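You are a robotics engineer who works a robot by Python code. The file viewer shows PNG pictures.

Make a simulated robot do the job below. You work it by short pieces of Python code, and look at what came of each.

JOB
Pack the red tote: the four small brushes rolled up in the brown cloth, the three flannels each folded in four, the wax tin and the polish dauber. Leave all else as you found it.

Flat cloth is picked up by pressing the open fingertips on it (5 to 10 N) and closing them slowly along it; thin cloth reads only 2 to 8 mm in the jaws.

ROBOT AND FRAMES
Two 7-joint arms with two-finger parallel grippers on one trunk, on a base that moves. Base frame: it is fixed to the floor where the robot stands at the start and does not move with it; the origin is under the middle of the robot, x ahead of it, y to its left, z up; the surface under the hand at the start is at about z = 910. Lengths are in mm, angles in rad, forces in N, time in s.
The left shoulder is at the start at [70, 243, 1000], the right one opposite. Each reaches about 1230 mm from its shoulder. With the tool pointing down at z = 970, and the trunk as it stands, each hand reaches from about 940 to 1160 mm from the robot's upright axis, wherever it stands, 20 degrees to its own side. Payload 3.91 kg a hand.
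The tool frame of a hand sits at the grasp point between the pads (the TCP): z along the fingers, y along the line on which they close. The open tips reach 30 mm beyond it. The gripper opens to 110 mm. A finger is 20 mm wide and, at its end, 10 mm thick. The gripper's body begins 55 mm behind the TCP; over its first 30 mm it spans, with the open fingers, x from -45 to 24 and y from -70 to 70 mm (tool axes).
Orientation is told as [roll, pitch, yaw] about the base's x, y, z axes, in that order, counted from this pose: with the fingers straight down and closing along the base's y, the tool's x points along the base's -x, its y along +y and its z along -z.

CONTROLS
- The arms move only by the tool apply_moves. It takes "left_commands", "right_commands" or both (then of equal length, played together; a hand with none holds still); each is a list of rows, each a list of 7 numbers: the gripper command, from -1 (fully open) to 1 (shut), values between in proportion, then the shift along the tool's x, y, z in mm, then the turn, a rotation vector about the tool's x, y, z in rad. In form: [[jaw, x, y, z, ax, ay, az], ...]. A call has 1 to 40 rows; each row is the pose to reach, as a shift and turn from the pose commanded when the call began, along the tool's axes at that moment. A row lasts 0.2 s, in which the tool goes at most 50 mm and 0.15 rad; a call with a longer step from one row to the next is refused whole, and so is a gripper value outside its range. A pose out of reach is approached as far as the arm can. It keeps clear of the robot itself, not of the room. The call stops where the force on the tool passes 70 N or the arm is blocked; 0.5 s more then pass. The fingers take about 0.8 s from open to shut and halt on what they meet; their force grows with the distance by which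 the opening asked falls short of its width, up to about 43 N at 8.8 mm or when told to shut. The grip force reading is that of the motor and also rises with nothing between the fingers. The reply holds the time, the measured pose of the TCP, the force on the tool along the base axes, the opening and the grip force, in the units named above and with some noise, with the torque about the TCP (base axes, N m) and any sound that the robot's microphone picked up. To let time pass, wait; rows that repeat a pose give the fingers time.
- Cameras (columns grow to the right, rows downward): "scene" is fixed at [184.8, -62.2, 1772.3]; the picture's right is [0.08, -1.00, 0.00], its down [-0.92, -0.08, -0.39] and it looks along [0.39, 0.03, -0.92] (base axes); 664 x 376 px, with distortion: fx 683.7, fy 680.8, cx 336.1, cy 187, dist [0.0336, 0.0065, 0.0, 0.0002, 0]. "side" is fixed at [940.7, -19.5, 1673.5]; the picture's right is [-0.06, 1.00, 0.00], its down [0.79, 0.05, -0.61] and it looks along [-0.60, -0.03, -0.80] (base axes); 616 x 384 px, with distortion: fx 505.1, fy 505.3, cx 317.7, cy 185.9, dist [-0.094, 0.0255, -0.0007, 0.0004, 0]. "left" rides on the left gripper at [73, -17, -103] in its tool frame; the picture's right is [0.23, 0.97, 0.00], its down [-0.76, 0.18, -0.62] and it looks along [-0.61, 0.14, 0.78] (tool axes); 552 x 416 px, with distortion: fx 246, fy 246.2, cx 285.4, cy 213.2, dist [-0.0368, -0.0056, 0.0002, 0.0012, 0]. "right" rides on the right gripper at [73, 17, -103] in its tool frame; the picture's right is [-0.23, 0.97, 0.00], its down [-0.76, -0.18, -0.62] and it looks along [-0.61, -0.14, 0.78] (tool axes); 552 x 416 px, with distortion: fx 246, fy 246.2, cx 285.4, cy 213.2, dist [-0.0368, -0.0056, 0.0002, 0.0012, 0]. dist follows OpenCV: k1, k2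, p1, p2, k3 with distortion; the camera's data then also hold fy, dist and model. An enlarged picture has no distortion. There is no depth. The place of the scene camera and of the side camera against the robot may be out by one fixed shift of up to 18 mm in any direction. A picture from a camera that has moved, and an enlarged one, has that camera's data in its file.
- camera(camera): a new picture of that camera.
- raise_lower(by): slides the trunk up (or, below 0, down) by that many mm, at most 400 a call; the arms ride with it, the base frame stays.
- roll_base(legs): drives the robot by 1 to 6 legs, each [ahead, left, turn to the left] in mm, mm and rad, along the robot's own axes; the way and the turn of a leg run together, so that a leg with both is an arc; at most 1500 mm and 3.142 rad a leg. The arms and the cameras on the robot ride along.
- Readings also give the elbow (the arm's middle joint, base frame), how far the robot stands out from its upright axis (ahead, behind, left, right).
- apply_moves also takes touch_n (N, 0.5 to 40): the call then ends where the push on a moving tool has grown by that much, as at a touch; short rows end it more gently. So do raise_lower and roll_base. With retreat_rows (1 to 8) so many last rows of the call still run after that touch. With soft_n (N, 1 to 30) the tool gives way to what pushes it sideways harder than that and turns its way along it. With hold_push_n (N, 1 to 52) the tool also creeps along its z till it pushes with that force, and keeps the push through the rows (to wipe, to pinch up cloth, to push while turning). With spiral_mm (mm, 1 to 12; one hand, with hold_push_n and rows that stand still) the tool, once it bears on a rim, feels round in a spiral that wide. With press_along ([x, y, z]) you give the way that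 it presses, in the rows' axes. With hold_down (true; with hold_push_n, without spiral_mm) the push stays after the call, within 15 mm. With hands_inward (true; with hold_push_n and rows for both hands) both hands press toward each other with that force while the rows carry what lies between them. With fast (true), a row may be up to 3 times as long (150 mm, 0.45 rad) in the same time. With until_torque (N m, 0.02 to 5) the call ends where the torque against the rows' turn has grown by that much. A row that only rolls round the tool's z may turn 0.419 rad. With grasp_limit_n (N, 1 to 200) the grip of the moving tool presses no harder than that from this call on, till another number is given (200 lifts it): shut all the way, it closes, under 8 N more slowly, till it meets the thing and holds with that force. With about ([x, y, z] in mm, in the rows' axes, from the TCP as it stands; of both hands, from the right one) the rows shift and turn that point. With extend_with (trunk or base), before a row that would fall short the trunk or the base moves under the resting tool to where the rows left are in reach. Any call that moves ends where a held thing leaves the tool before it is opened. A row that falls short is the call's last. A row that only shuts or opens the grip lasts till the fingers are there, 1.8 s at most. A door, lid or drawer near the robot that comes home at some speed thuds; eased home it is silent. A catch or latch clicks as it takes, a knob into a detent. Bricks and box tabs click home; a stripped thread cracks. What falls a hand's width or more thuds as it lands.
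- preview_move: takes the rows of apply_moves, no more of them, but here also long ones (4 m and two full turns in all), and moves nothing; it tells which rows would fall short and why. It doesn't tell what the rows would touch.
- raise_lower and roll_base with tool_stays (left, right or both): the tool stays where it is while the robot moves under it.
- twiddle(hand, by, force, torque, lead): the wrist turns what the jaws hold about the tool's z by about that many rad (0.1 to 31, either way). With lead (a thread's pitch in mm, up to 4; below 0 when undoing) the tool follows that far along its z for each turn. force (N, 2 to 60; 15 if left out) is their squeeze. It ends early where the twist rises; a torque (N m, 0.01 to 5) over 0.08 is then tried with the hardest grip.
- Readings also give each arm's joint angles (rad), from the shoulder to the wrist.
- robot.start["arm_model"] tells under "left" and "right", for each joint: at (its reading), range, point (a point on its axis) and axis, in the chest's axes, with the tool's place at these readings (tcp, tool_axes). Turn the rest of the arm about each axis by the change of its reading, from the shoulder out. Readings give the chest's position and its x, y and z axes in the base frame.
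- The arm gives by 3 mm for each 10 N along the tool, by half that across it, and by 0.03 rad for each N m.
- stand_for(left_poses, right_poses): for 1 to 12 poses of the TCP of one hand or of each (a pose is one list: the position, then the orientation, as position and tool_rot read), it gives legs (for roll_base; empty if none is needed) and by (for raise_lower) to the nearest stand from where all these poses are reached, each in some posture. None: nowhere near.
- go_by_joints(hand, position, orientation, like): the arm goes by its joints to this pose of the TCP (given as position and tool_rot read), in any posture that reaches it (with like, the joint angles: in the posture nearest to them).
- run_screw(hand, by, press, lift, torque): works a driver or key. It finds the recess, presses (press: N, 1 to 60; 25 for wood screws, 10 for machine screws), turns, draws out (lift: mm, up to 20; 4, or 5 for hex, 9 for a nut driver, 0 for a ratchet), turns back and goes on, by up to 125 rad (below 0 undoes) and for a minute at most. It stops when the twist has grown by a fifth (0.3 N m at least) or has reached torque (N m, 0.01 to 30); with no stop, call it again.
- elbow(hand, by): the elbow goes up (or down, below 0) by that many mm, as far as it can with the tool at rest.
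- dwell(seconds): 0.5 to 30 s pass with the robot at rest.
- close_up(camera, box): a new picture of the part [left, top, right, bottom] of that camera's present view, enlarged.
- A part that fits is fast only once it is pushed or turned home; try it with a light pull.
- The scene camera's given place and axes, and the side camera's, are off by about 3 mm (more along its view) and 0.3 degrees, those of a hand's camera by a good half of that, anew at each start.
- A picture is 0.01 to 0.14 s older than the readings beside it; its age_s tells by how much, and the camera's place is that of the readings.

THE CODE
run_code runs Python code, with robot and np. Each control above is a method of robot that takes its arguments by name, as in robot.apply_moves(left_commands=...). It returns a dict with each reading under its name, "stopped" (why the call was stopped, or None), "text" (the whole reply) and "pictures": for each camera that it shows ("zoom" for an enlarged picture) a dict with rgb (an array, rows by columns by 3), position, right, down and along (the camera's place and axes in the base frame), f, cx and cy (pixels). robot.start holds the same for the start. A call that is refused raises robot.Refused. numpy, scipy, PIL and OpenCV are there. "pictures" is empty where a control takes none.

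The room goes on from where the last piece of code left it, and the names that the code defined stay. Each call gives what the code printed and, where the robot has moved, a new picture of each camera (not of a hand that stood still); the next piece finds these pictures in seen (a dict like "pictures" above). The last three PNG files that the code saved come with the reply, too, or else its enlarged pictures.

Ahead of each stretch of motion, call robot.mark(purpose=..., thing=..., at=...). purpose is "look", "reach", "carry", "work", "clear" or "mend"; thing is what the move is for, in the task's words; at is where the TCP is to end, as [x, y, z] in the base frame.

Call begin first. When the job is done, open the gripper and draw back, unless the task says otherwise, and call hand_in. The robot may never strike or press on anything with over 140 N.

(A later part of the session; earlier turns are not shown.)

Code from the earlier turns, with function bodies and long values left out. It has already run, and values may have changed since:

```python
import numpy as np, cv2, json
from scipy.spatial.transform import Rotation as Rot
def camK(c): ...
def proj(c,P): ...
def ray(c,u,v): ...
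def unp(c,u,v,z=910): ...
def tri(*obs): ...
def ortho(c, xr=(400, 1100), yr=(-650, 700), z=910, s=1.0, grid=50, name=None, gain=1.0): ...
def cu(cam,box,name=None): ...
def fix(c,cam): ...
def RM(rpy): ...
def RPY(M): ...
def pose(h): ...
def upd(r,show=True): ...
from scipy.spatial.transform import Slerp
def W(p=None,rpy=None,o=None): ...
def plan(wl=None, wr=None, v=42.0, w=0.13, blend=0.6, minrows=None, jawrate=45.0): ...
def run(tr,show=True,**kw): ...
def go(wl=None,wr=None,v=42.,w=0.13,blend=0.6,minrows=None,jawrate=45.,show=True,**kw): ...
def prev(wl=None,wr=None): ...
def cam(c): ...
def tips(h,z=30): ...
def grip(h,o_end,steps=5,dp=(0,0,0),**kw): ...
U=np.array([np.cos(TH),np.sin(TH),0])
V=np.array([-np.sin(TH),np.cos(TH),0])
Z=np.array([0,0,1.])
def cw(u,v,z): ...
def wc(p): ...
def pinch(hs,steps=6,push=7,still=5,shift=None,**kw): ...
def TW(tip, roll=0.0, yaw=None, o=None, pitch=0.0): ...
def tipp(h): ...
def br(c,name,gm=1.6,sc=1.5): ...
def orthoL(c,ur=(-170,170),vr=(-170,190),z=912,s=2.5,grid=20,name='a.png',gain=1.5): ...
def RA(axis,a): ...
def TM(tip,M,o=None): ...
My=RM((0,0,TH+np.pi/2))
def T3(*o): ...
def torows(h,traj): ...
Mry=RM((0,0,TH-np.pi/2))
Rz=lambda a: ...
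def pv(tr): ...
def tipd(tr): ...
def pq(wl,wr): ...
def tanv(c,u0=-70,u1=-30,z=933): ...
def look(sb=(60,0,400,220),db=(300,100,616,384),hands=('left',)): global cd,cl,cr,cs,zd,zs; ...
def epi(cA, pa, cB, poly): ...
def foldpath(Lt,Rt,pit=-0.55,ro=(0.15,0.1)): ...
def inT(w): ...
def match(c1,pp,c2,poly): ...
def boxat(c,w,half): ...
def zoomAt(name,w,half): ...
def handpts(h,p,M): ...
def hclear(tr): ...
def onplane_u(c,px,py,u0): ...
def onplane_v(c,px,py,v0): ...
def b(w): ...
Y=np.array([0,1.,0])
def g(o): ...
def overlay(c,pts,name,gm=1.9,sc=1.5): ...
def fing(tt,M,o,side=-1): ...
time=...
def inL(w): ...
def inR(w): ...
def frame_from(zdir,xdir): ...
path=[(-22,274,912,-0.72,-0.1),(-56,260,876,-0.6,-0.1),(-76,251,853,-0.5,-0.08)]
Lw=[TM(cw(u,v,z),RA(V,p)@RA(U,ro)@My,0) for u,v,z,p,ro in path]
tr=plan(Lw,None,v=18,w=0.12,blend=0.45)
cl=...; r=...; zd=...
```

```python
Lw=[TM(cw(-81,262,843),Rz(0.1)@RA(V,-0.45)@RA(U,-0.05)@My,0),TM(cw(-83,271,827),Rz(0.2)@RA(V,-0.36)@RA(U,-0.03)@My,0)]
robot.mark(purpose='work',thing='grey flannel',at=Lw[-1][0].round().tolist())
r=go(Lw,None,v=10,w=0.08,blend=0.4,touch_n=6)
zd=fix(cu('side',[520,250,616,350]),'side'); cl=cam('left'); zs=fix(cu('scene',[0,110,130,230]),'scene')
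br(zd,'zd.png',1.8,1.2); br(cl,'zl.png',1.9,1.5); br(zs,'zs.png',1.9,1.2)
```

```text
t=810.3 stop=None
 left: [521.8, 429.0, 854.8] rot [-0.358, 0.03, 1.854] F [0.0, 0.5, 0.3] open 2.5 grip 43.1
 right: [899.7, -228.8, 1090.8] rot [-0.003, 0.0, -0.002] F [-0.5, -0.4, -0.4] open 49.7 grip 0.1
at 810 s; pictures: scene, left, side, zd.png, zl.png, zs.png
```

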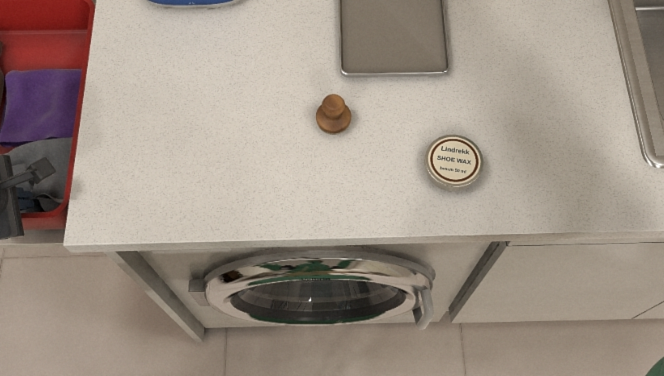

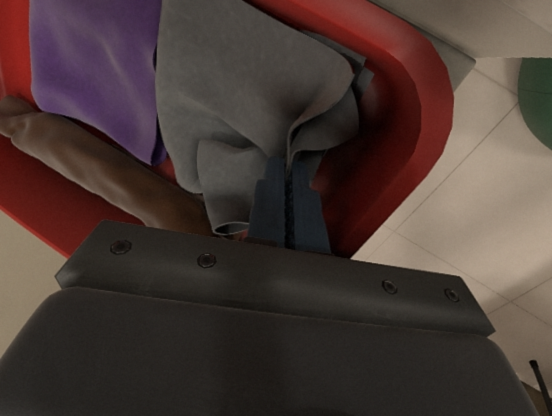

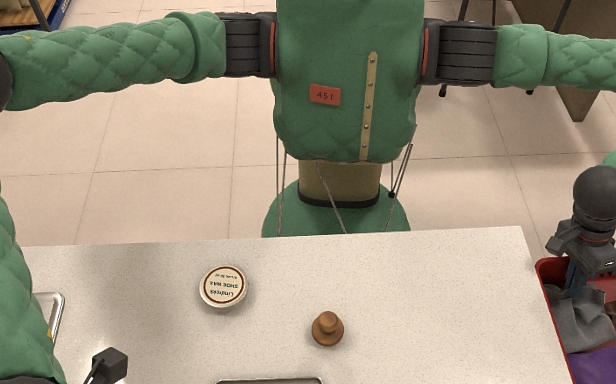

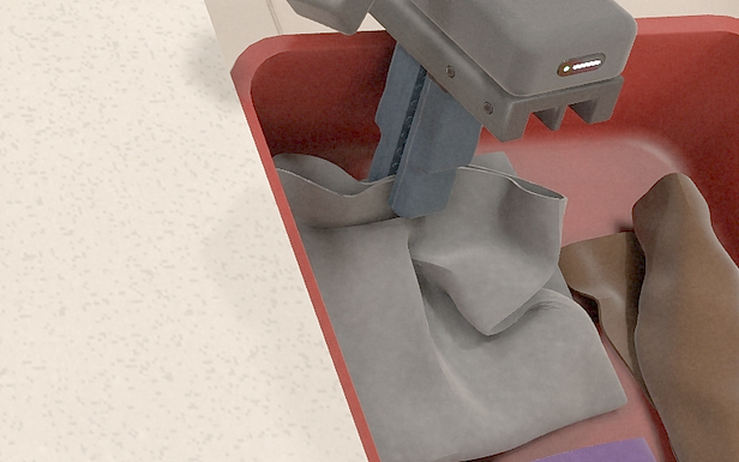

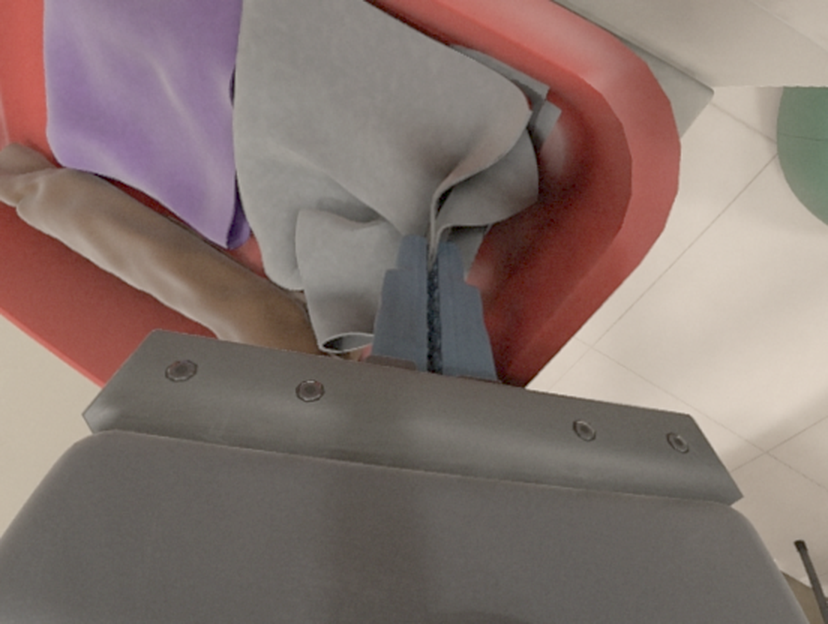

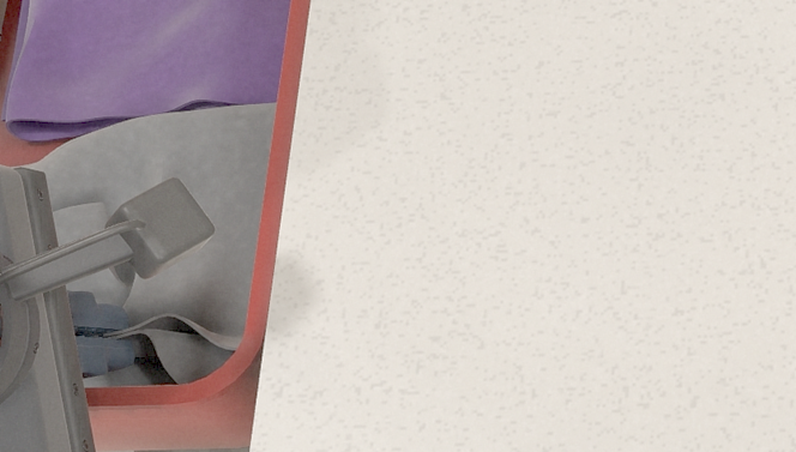

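```python
path=[(-65,273,890,-0.5),(8,278,953,-0.35),(85,280,934,0.15),(128,280,893,0.45),(141,280,856,0.55)]
Lw=[TM(cw(u,v,z),RA(V,p)@My,0) for u,v,z,p in path]
tr=plan(Lw,None,v=24,w=0.13,blend=0.4); r=pv(tr)
if 'short' not in r['text']:
    robot.mark(purpose='mend',thing='grey flannel',at=Lw[-1][0].round().tolist())
    r=run(tr); print(r['left_elbow'])
    zd=fix(cu('side',[510,250,616,384]),'side'); cl=cam('left'); zs=fix(cu('scene',[0,30,150,230]),'scene')
    br(zd,'zd.png',1.8,1.2); br(cl,'zl.png',1.9,1.5); br(zs,'zs.png',1.9,1.2)
    print([wc(unp(zd,x/1.2,y/1.2,810)) for x,y in((545,127),)])
```

```text
every row is in reach
t=814.3 stop=None
 left: [770.8, 463.6, 881.7] rot [0.552, 0.004, 1.668] F [0.2, 0.2, 0.1] open 2.6 grip 42.9
 right: [899.5, -229.2, 1091.0] rot [-0.003, -0.002, -0.004] F [-0.6, -0.3, -0.5] open 49.7 grip 0.1
[399.0, 654.0, 1128.0]
[array([-100.5,  317.2,  810. ])]
at 814 s; pictures: scene, left, side, zd.png, zl.png, zs.png
```

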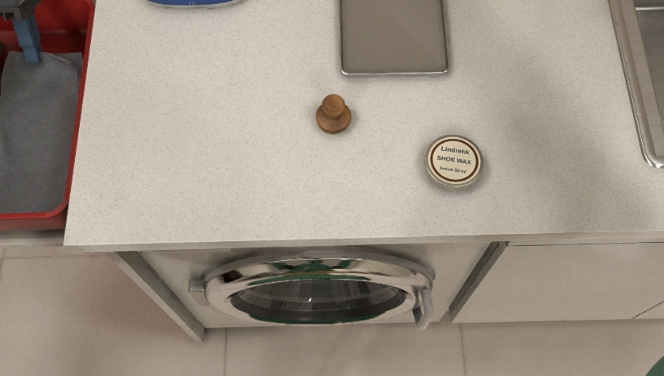

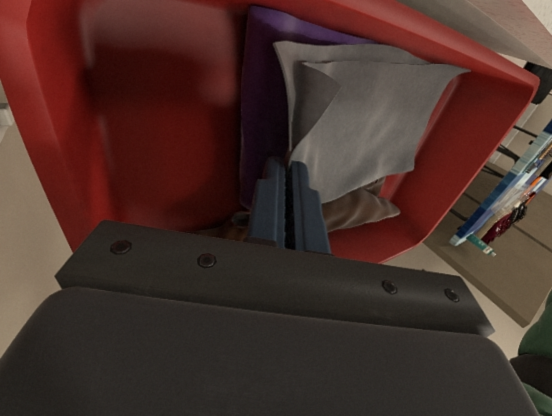

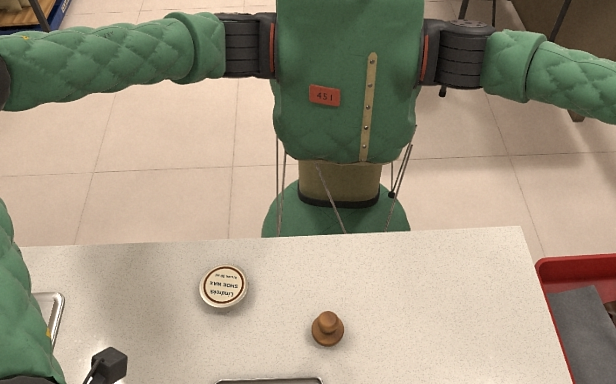

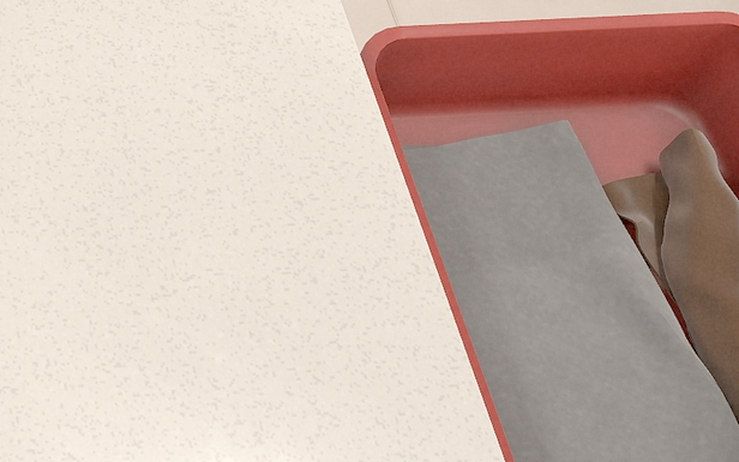

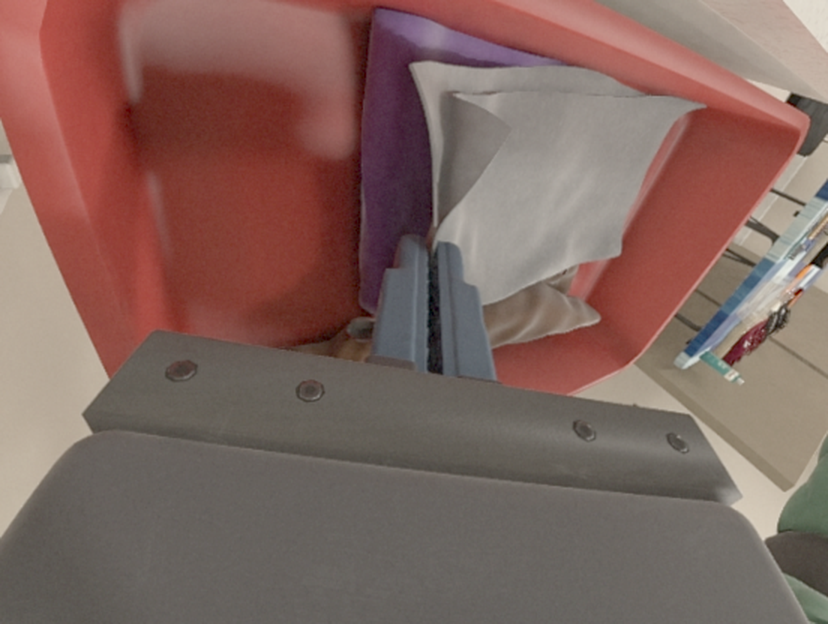

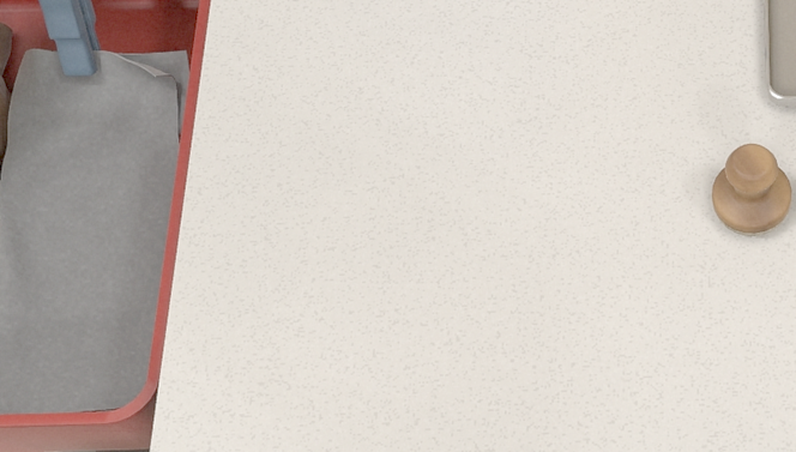

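```python
print([wc(unp(zd,x/1.2,y/1.2,810)) for x,y in((567,121),(480,138),(410,147))])
path=[(124,279,873,0.1),(100,278,880,-0.35),(55,275,879,-0.7),(-15,268,874,-0.75)]
Lw=[TM(cw(u,v,z),RA(V,p)@RA(U,-0.06)@My,0) for u,v,z,p in path]
tr=plan(Lw,None,v=18,w=0.13,blend=0.4); r=pv(tr)
if 'short' not in r['text']:
    robot.mark(purpose='work',thing='grey flannel',at=Lw[-1][0].round().tolist())
    r=run(tr); print(r['left_elbow'])
    zd=fix(cu('side',[510,250,616,384]),'side'); cl=cam('left'); zs=fix(cu('scene',[0,50,150,230]),'scene')
    br(zd,'zd.png',1.8,1.2); br(cl,'zl.png',1.9,1.5); br(zs,'zs.png',1.9,1.2)
```

```text
[array([-103.7,  331.2,  810. ]), array([-95.2, 277.7, 810. ]), array([-91.3, 236.1, 810. ])]
every row is in reach
t=818.0 stop=None
 left: [580.5, 433.9, 895.5] rot [-0.745, 0.04, 1.63] F [0.3, 0.3, 0.4] open 2.5 grip 42.9
 right: [900.1, -229.0, 1090.5] rot [-0.003, 0.0, -0.002] F [-0.5, -0.2, -0.6] open 49.7 grip 0.1
[92.0, 784.0, 996.0]
at 818 s; pictures: scene, left, side, zd.png, zl.png, zs.png
```

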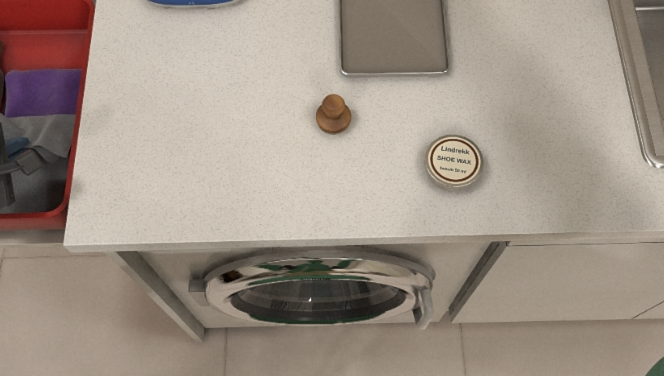

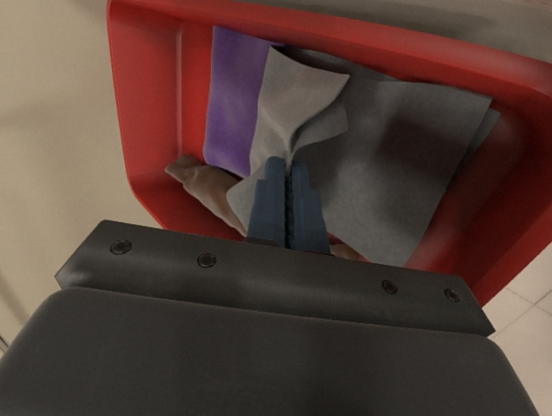

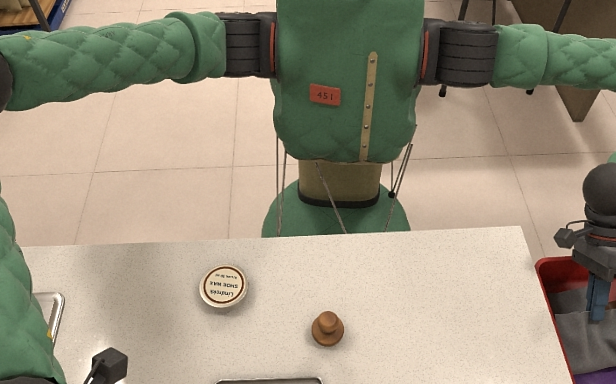

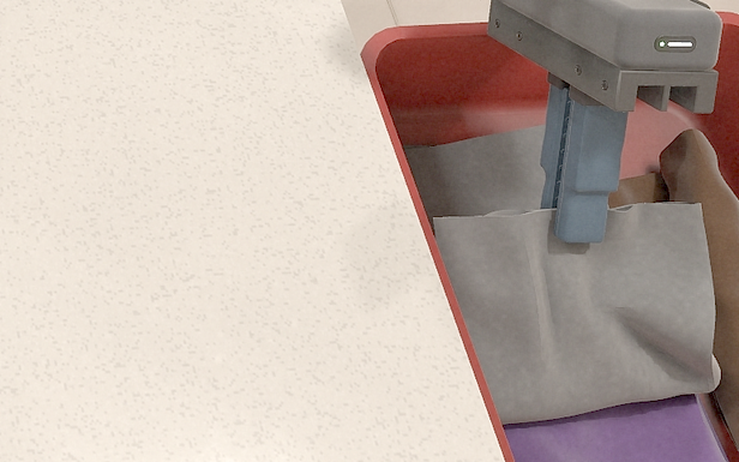

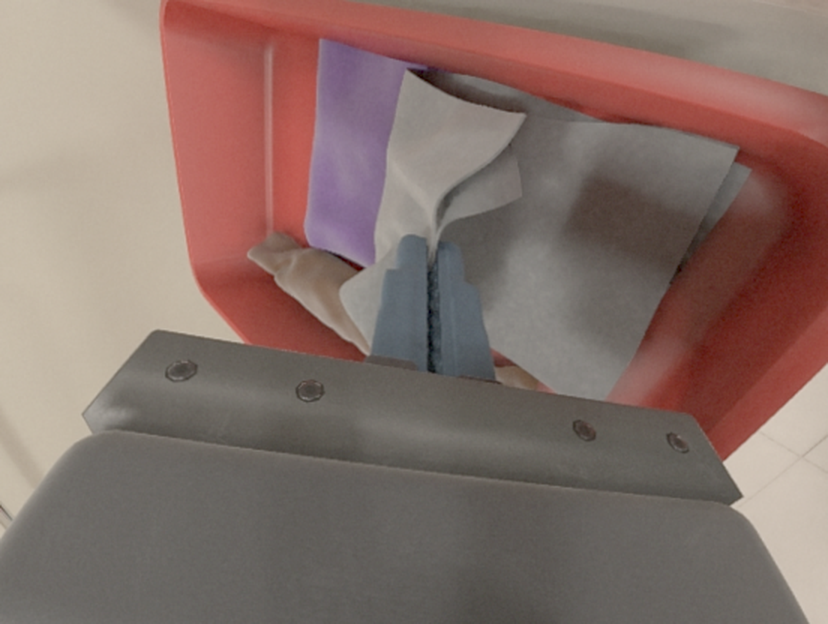

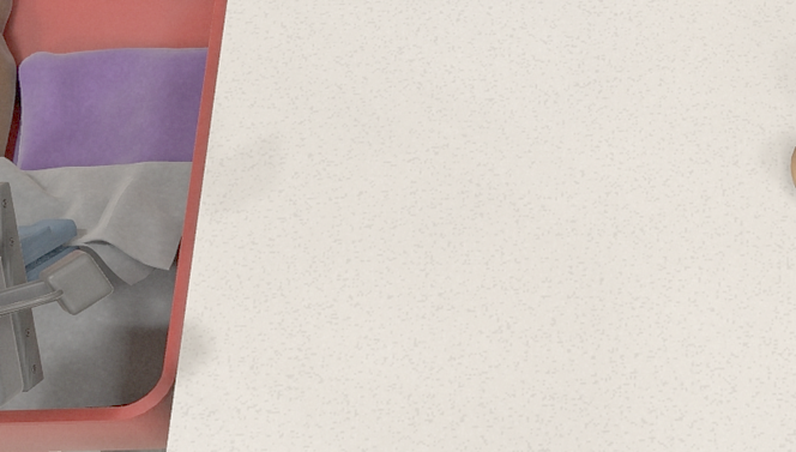

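```python
path=[(-55,258,869,-0.6,-0.08),(-78,251,854,-0.5,-0.07),(-81,261,842,-0.45,-0.05),(-81,271,828,-0.38,-0.03)]
Lw=[TM(cw(u,v,z),RA(V,p)@RA(U,ro)@My,0) for u,v,z,p,ro in path]
tr=plan(Lw,None,v=[16,14,10,10],w=0.1,blend=0.35); r=pv(tr)
if 'short' not in r['text']:
    robot.mark(purpose='work',thing='grey flannel',at=Lw[-1][0].round().tolist())
    r=run(tr,touch_n=8); print(r['left_elbow'])
    zd=fix(cu('side',[520,250,616,360]),'side'); cl=cam('left'); zs=fix(cu('scene',[0,100,130,230]),'scene')
    br(zd,'zd.png',1.8,1.2); br(cl,'zl.png',1.9,1.5); br(zs,'zs.png',1.9,1.2)
```

```text
every row is in reach
t=822.4 stop=None
 left: [523.8, 430.6, 855.4] rot [-0.384, 0.03, 1.651] F [0.2, 0.4, 0.9] open 2.5 grip 42.8
 right: [899.7, -228.9, 1090.8] rot [-0.003, 0.0, -0.002] F [-0.7, -0.5, -0.4] open 49.7 grip 0.1
[95.0, 784.0, 998.0]
at 822 s; pictures: scene, left, side, zd.png, zl.png, zs.png
```

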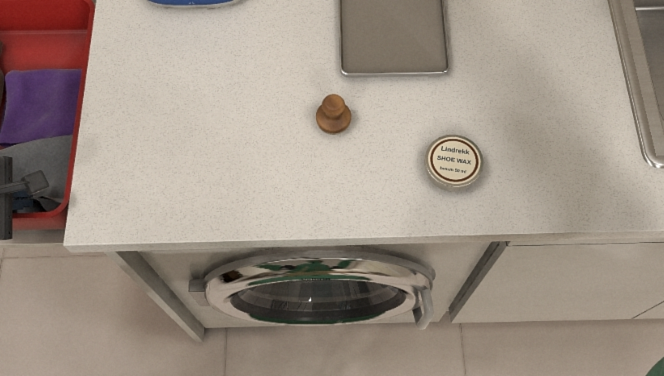

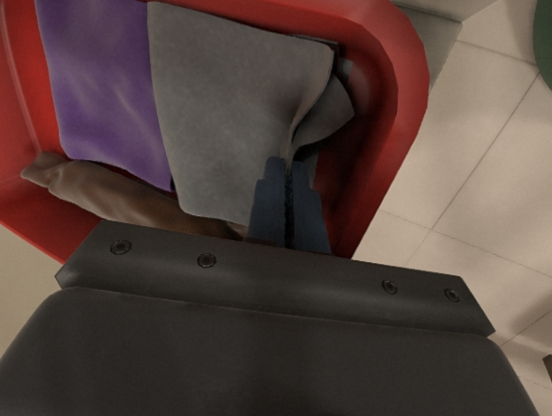

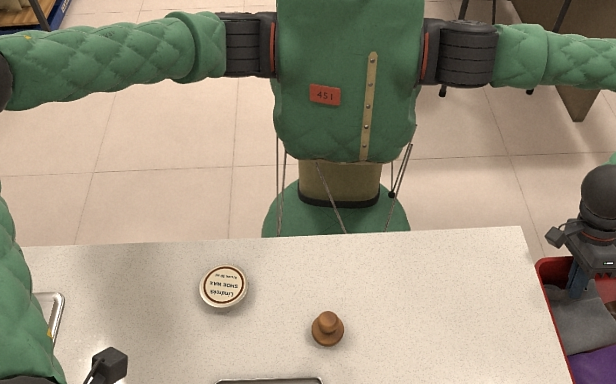

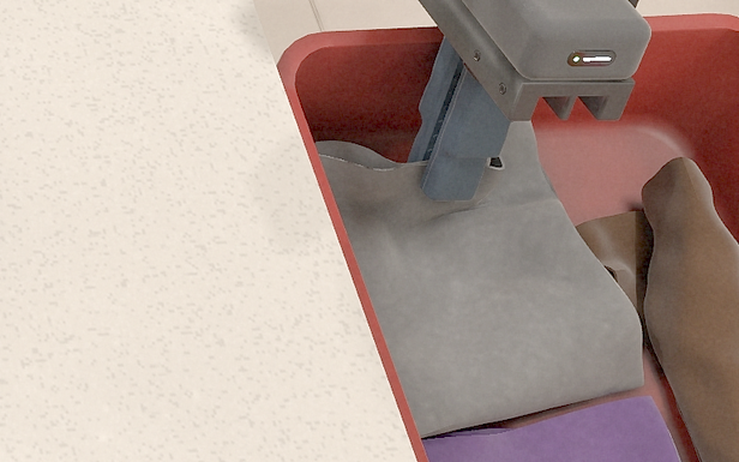

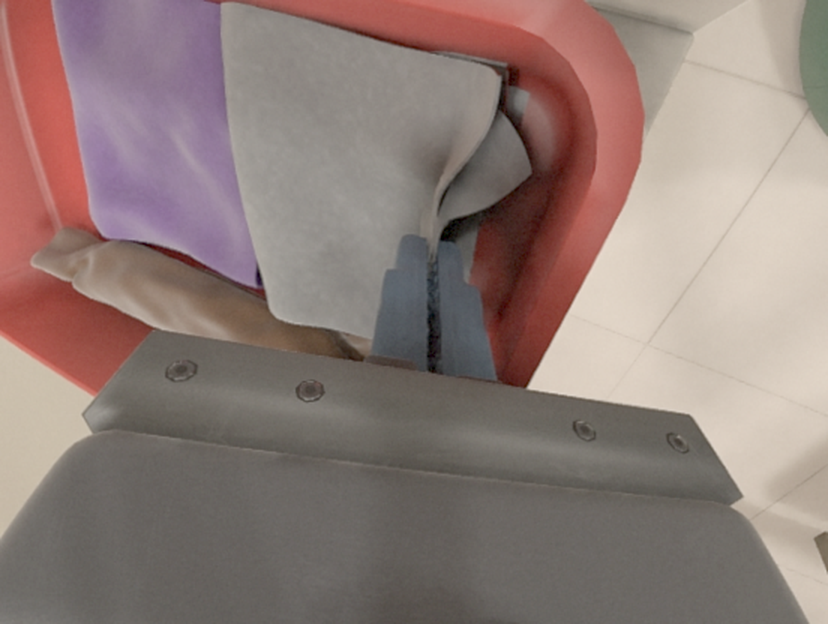

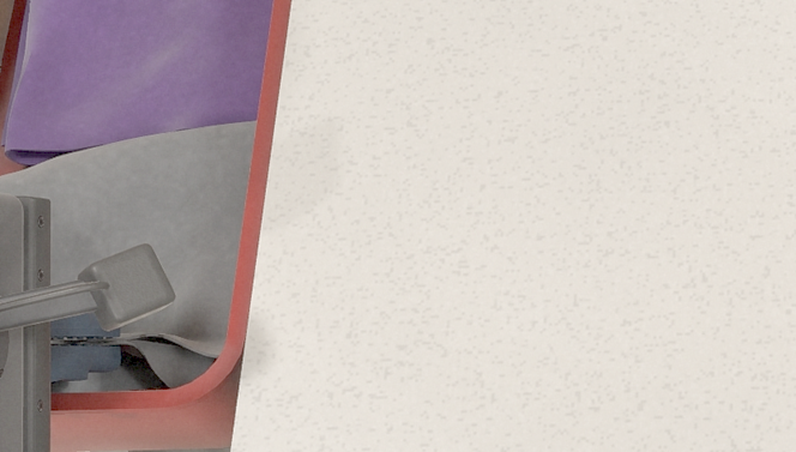

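```python
tl=tipp('left'); pl,Ml=pose('left')
Lw=[TM(tl+3*U+1*Z,Ml,13),TM(tl-6*U+26*Z,Ml,13),TM(cw(-80,272,920),RA(V,-0.2)@My,24),TM(cw(-60,268,1010),My,28)]
robot.mark(purpose='clear',thing='grey flannel',at=Lw[-1][0].round().tolist())
r=go(Lw,None,v=[20,14,35,40],minrows=[2,1.5,1,1],blend=0.35)
z5=fix(cu('side',[525,255,616,360]),'side'); br(z5,'z5.png',1.9,1.5)
z4=cu('left',[170,20,400,230]); orthoL(z4,(-140,80),(180,380),812,3,20,'a.png',1.9)
z6=fix(cu('scene',[0,110,110,225]),'scene'); br(z6,'z6.png',2.0,1.3)
```

```text
t=824.9 stop=None
 left: [555.0, 429.9, 1040.1] rot [-0.002, 0.0, 1.667] F [0.0, 0.4, 0.1] open 27.2 grip 0.0
 right: [899.4, -228.5, 1091.2] rot [-0.005, -0.002, -0.002] F [-0.8, -0.2, -0.4] open 49.7 grip 0.0
at 825 s; pictures: scene, left, side, z5.png, a.png, z6.png
```

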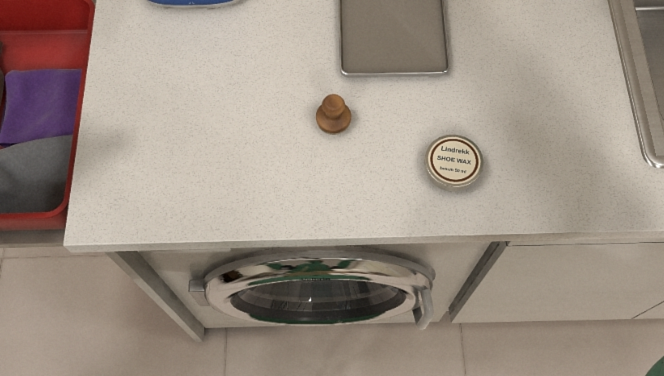

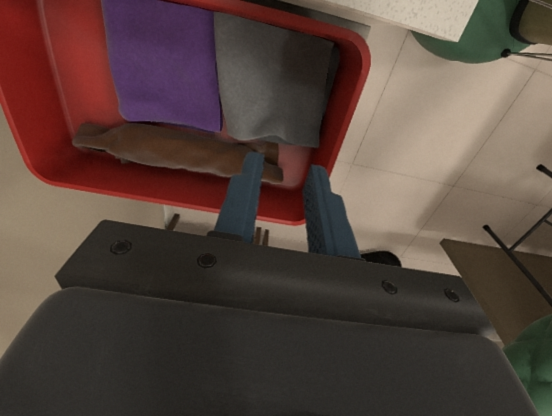

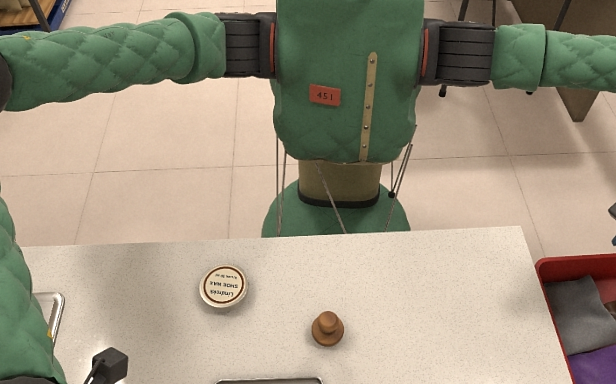

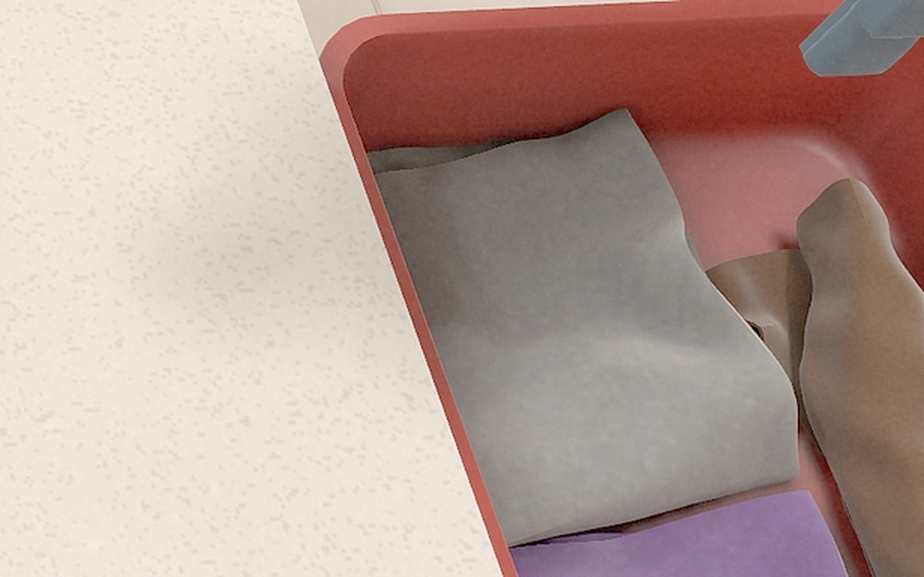

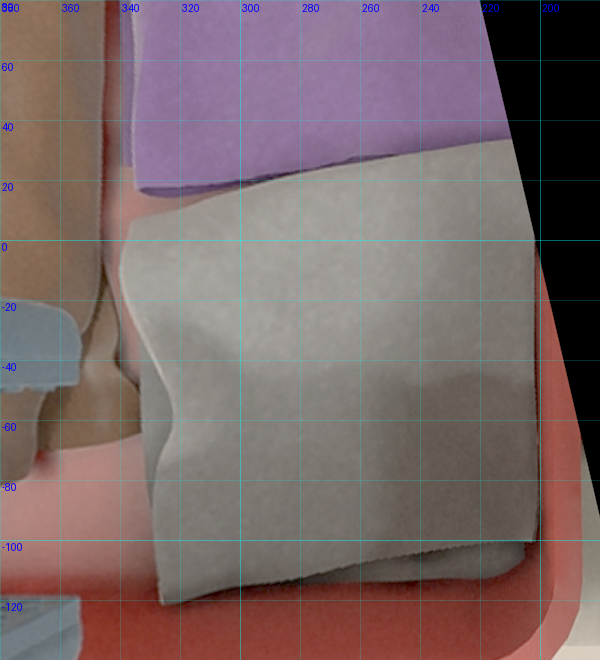

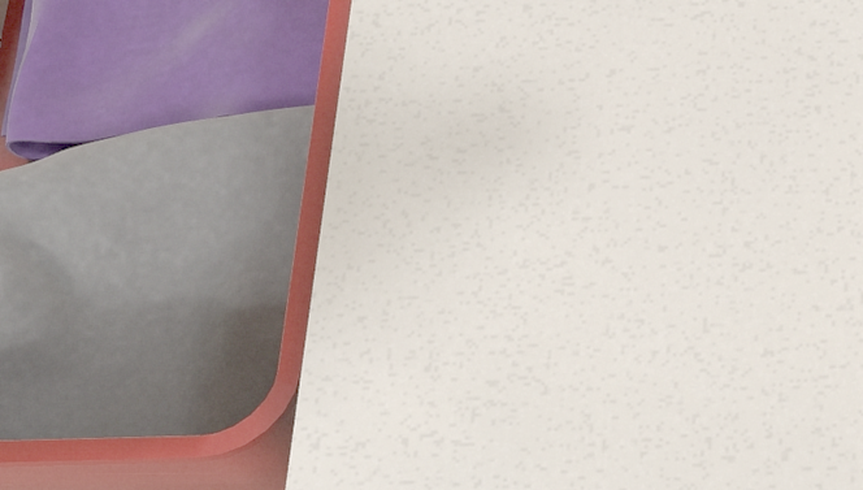

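```python
zy=cu('right',[225,100,385,245]); br(zy,'zy.png',1.6,1.5)
cr=cam('right'); ortho(cr,(880,1120),(-360,-120),925,3,20,'a.png',1.5)
print(zy['position'], np.round(zy['along'],2))
```

```text
[ 826.  -211.5 1193.4] [ 0.61 -0.15 -0.78]
at 825 s; pictures: zy.png, a.png
```

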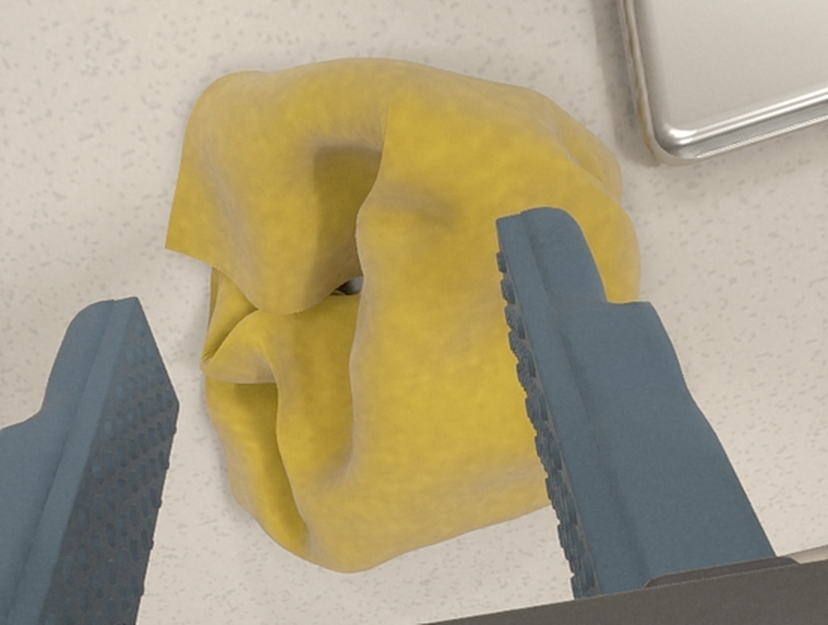

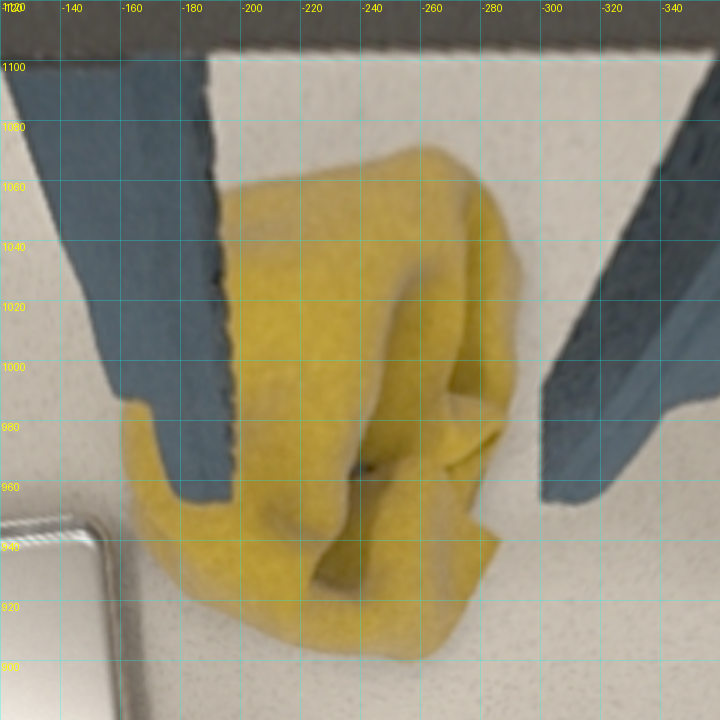

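```python
print('tap base',unp(cr,88,278,915).round(), 'cap',unp(cr,168,250,915).round(), 'sink corner',unp(cr,165,232,912).round(), unp(cr,60,40,912).round())
for zz in (911,925,940): print(zz,[unp(zy,x/1.5,y/1.5,zz).round().tolist() for x,y in((165,247),(185,130),(230,75),(230,280),(280,312))])
br(cr,'zr.png',1.6,1.5)
```

```text
tap base [1112. -673.  915.] cap [1074. -474.  915.] sink corner [1038. -459.  912.] [ 781. -432.  912.]
911 [[947.0, -291.0, 911.0], [915.0, -274.0, 911.0], [904.0, -258.0, 911.0], [961.0, -275.0, 911.0], [975.0, -264.0, 911.0]]
925 [[941.0, -287.0, 925.0], [911.0, -271.0, 925.0], [900.0, -256.0, 925.0], [954.0, -272.0, 925.0], [967.0, -261.0, 925.0]]
940 [[934.0, -283.0, 940.0], [906.0, -268.0, 940.0], [896.0, -253.0, 940.0], [947.0, -269.0, 940.0], [960.0, -258.0, 940.0]]
at 825 s; pictures: zr.png
```

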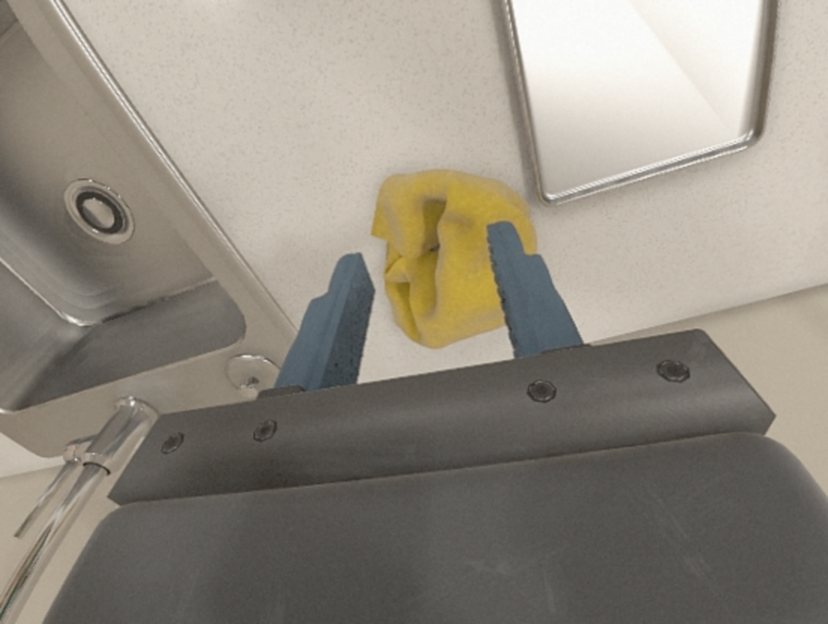

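```python
Mry0=RM([0,0,-np.pi/2]); My4=Rz(1.05)@RA(Y,-0.8)@Mry0; print(np.round(My4,2))
G=np.array([932,-280,928.]); hov=G-70*My4[:,2]
Rw=[TM(hov,My4,30)]
tr=plan(None,Rw,v=25,w=0.12); print(len(tr['right'])); r=pv(tr)
if 'short' not in r['text']:
    robot.mark(purpose='reach',thing='yellow flannel',at=Rw[-1][0].round().tolist())
    r=run(tr); print(r['right_elbow'])
    z2=zoomAt('right',wc(np.array([935,-270,928.])),100); br(z2,'z2.png',1.6,1.5)
```

```text
[[-0.87  0.35  0.36]
 [ 0.5   0.6   0.62]
 [-0.    0.72 -0.7 ]]
11
every row is in reach
t=828.4 stop=None
 left: [555.2, 429.3, 1040.4] rot [-0.003, 0.0, 1.667] F [0.2, 0.4, 0.4] open 27.2 grip 0.0
 right: [895.8, -341.7, 996.5] rot [0.799, 0.003, -0.517] F [0.8, -1.1, 0.5] open 31.7 grip 0.0
[371.0, -681.0, 1106.0]
at 828 s; pictures: scene, right, side, z2.png
```

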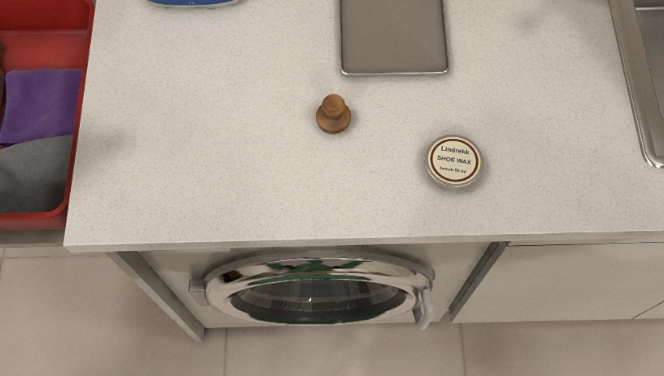

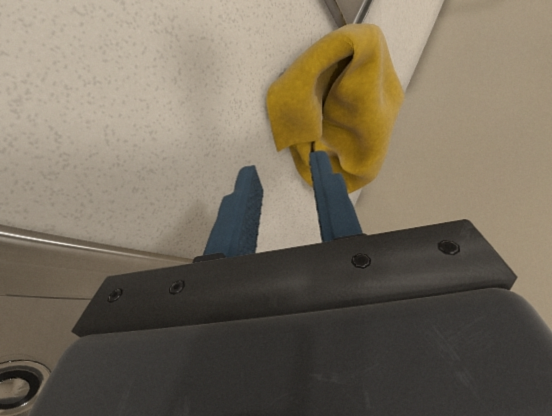

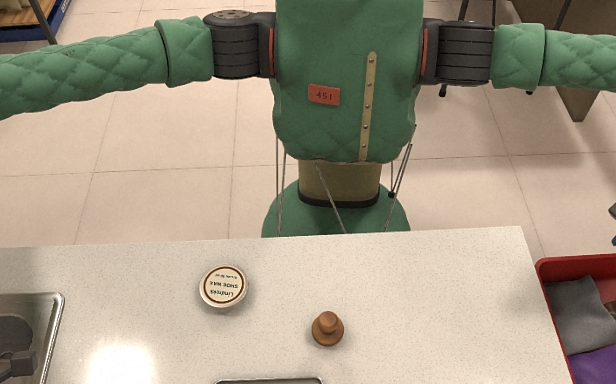

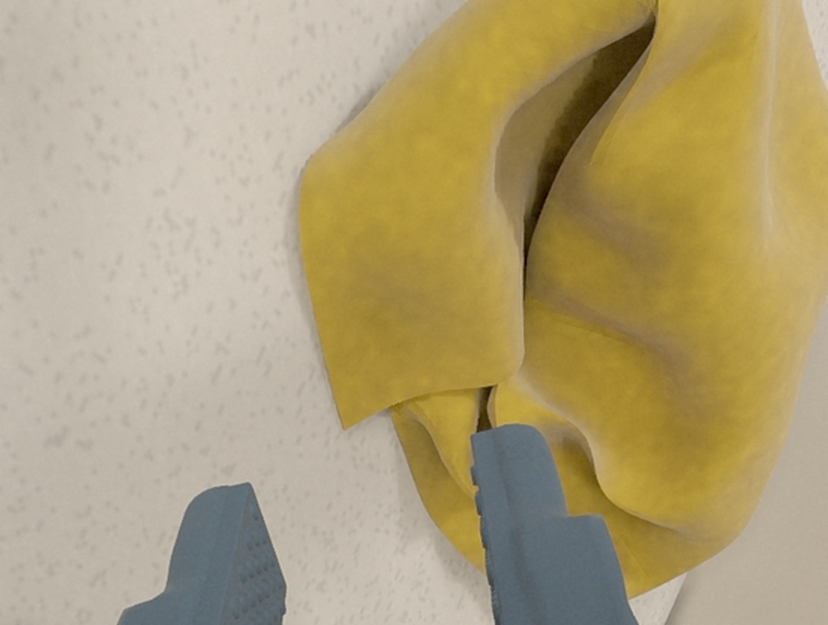

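```python
def tb(a,b_): 
    w_,r_=T3((zy,a[0]/1.5,a[1]/1.5),(z2,b_[0]/1.5,b_[1]/1.5)); return cw(*w_).round(1),r_
print('corner',tb((165,247),(343,430)))
FY=[(165,247),(200,260),(230,280),(252,305),(280,314),(310,305),(340,285)]
for q in ((400,402),(450,390),(495,385),(515,372),(523,350)):
    m=match(z2,q,zy,FY); print(q,cw(*m[0]).round(1),m[1],m[2].round())
print('groove top',tb((385,130),(655,10)), 'hole',tb((350,288),(485,415)))
GY=[(385,130),(378,170),(358,210),(360,270),(355,350)]
for q in ((600,110),(560,170),(530,260)):
    m=match(z2,q,zy,GY); print('far lip',q,cw(*m[0]).round(1),m[1])
```

```text
corner (array([ 947.5, -291.3,  909.5]), array([0.2, 0.2]))
(400, 402) [ 953.9 -278.7  915.1] [0. 0.] [211. 267.]
(450, 390) [ 957.7 -271.4  923.6] [0. 0.] [236. 287.]
(495, 385) [ 959.8 -266.9  932.8] [0.4 0.4] [252. 305.]
(515, 372) [ 956.1 -265.4  939.7] [0.2 0.2] [252. 305.]
(523, 350) [ 947.4 -265.7  947. ] [0. 0.] [239. 291.]
groove top (array([ 909.2, -220.5,  968.2]), array([2.2, 2.2])) hole (array([ 988.6, -249.3,  897.3]), array([10.6, 10.6]))
far lip (600, 110) [ 925.2 -226.9  954.6] [0.2 0.2]
far lip (560, 170) [ 935.4 -231.3  942.9] [0.2 0.2]
far lip (530, 260) [ 957.8 -235.4  925.9] [0.2 0.2]
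at 828 s; pictures: none, as the robot has not moved
```

```python
Mg4=RM([0,0,-0.1]); Mg4=RA(np.array([1.,0,0]),0.15)@Mg4
Rw=[TM([938,-272,968],Mg4,36),TM([940,-264,922],Mg4,36),TM([940,-264,922],Mg4,0)]
tr=plan(None,Rw,v=[22,16,10],w=0.125,minrows=[1,2,3],blend=0.35); r=pv(tr)
if 'short' not in r['text']:
    robot.mark(purpose='reach',thing='yellow flannel',at=Rw[-1][0].round().tolist())
    r=run(tr); print(r['right_elbow'])
```

```text
every row is in reach
t=832.9 stop=None
 left: [555.2, 429.9, 1040.1] rot [-0.003, 0.0, 1.667] F [-0.4, 0.3, 0.4] open 27.2 grip 0.0
 right: [940.9, -269.0, 952.4] rot [0.147, 0.012, -0.1] F [-0.4, -0.9, -0.2] open 2.2 grip 43.0
[492.0, -540.0, 1165.0]
at 833 s; pictures: scene, right, side
```

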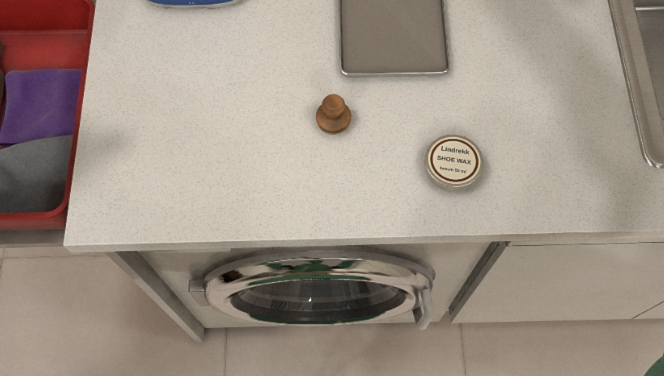

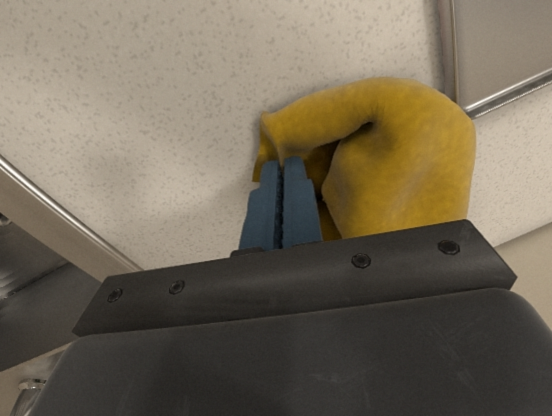

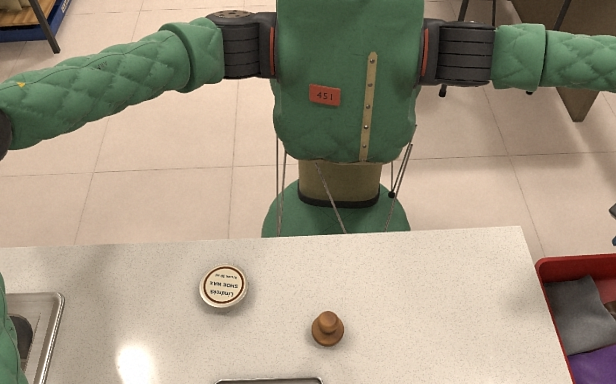

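```python
Mq=RA(U,0.3)@Mry; MLs=Rz(0.15)@RA(U,-1.25)@My
Mm=Slerp([0,1],Rot.from_matrix([Mg4,Mq]))([0.15,0.5,0.85]).as_matrix()
pl,Ml=pose('left'); Ms=Slerp([0,1],Rot.from_matrix([Ml,MLs]))([0.15,0.5,0.85]).as_matrix()
Rw=[TM([945,-265,1060],RA(Y,-0.1)@Mm[0],0),TM([915,-255,1255],RA(Y,-0.25)@Mm[1],0),TM([760,-170,1322],RA(Y,-0.1)@Mm[2],0),TM(cw(-55,-55,1322),Mq,0)]
Lw=[TM(cw(-62,260,1020),Ms[0],26),TM(cw(-66,220,1040),Ms[1],26),TM(cw(-70,160,1065),Ms[2],26),TM(cw(-75,125,1075),MLs,26)]
tr=plan(Lw,Rw,v=36,w=0.12,blend=0.9); print(len(tr['right']),hclear(tr).min()); r=pv(tr)
if 'short' not in r['text']:
    robot.mark(purpose='carry',thing='yellow flannel',at=Rw[-1][0].round().tolist())
    r=run(tr); print(r['right_elbow'],r['left_elbow']); time.sleep(3.4)
    z1=fix(cu('scene',[110,0,350,190]),'scene'); z3=fix(cu('side',[340,90,540,320]),'side'); z2=cam('left')
    br(z1,'z1.png',1.6,1.5); br(z3,'z3.png',1.6,1.5); br(z2,'z2.png',1.6,1.5)
```

```text
28 298.0
every row is in reach
t=838.8 stop=None
 left: [547.8, 313.9, 1084.3] rot [-0.005, 1.243, 1.815] F [0.2, 0.7, 0.4] open 27.2 grip 0.1
 right: [593.5, 99.1, 1352.5] rot [0.0, 0.302, -1.473] F [-0.2, -0.9, -0.1] open 2.2 grip 42.8
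[348.0, -391.0, 1442.0] [116.0, 782.0, 1019.0]
at 842 s; pictures: scene, right, left, side, z1.png, z3.png, z2.png
```

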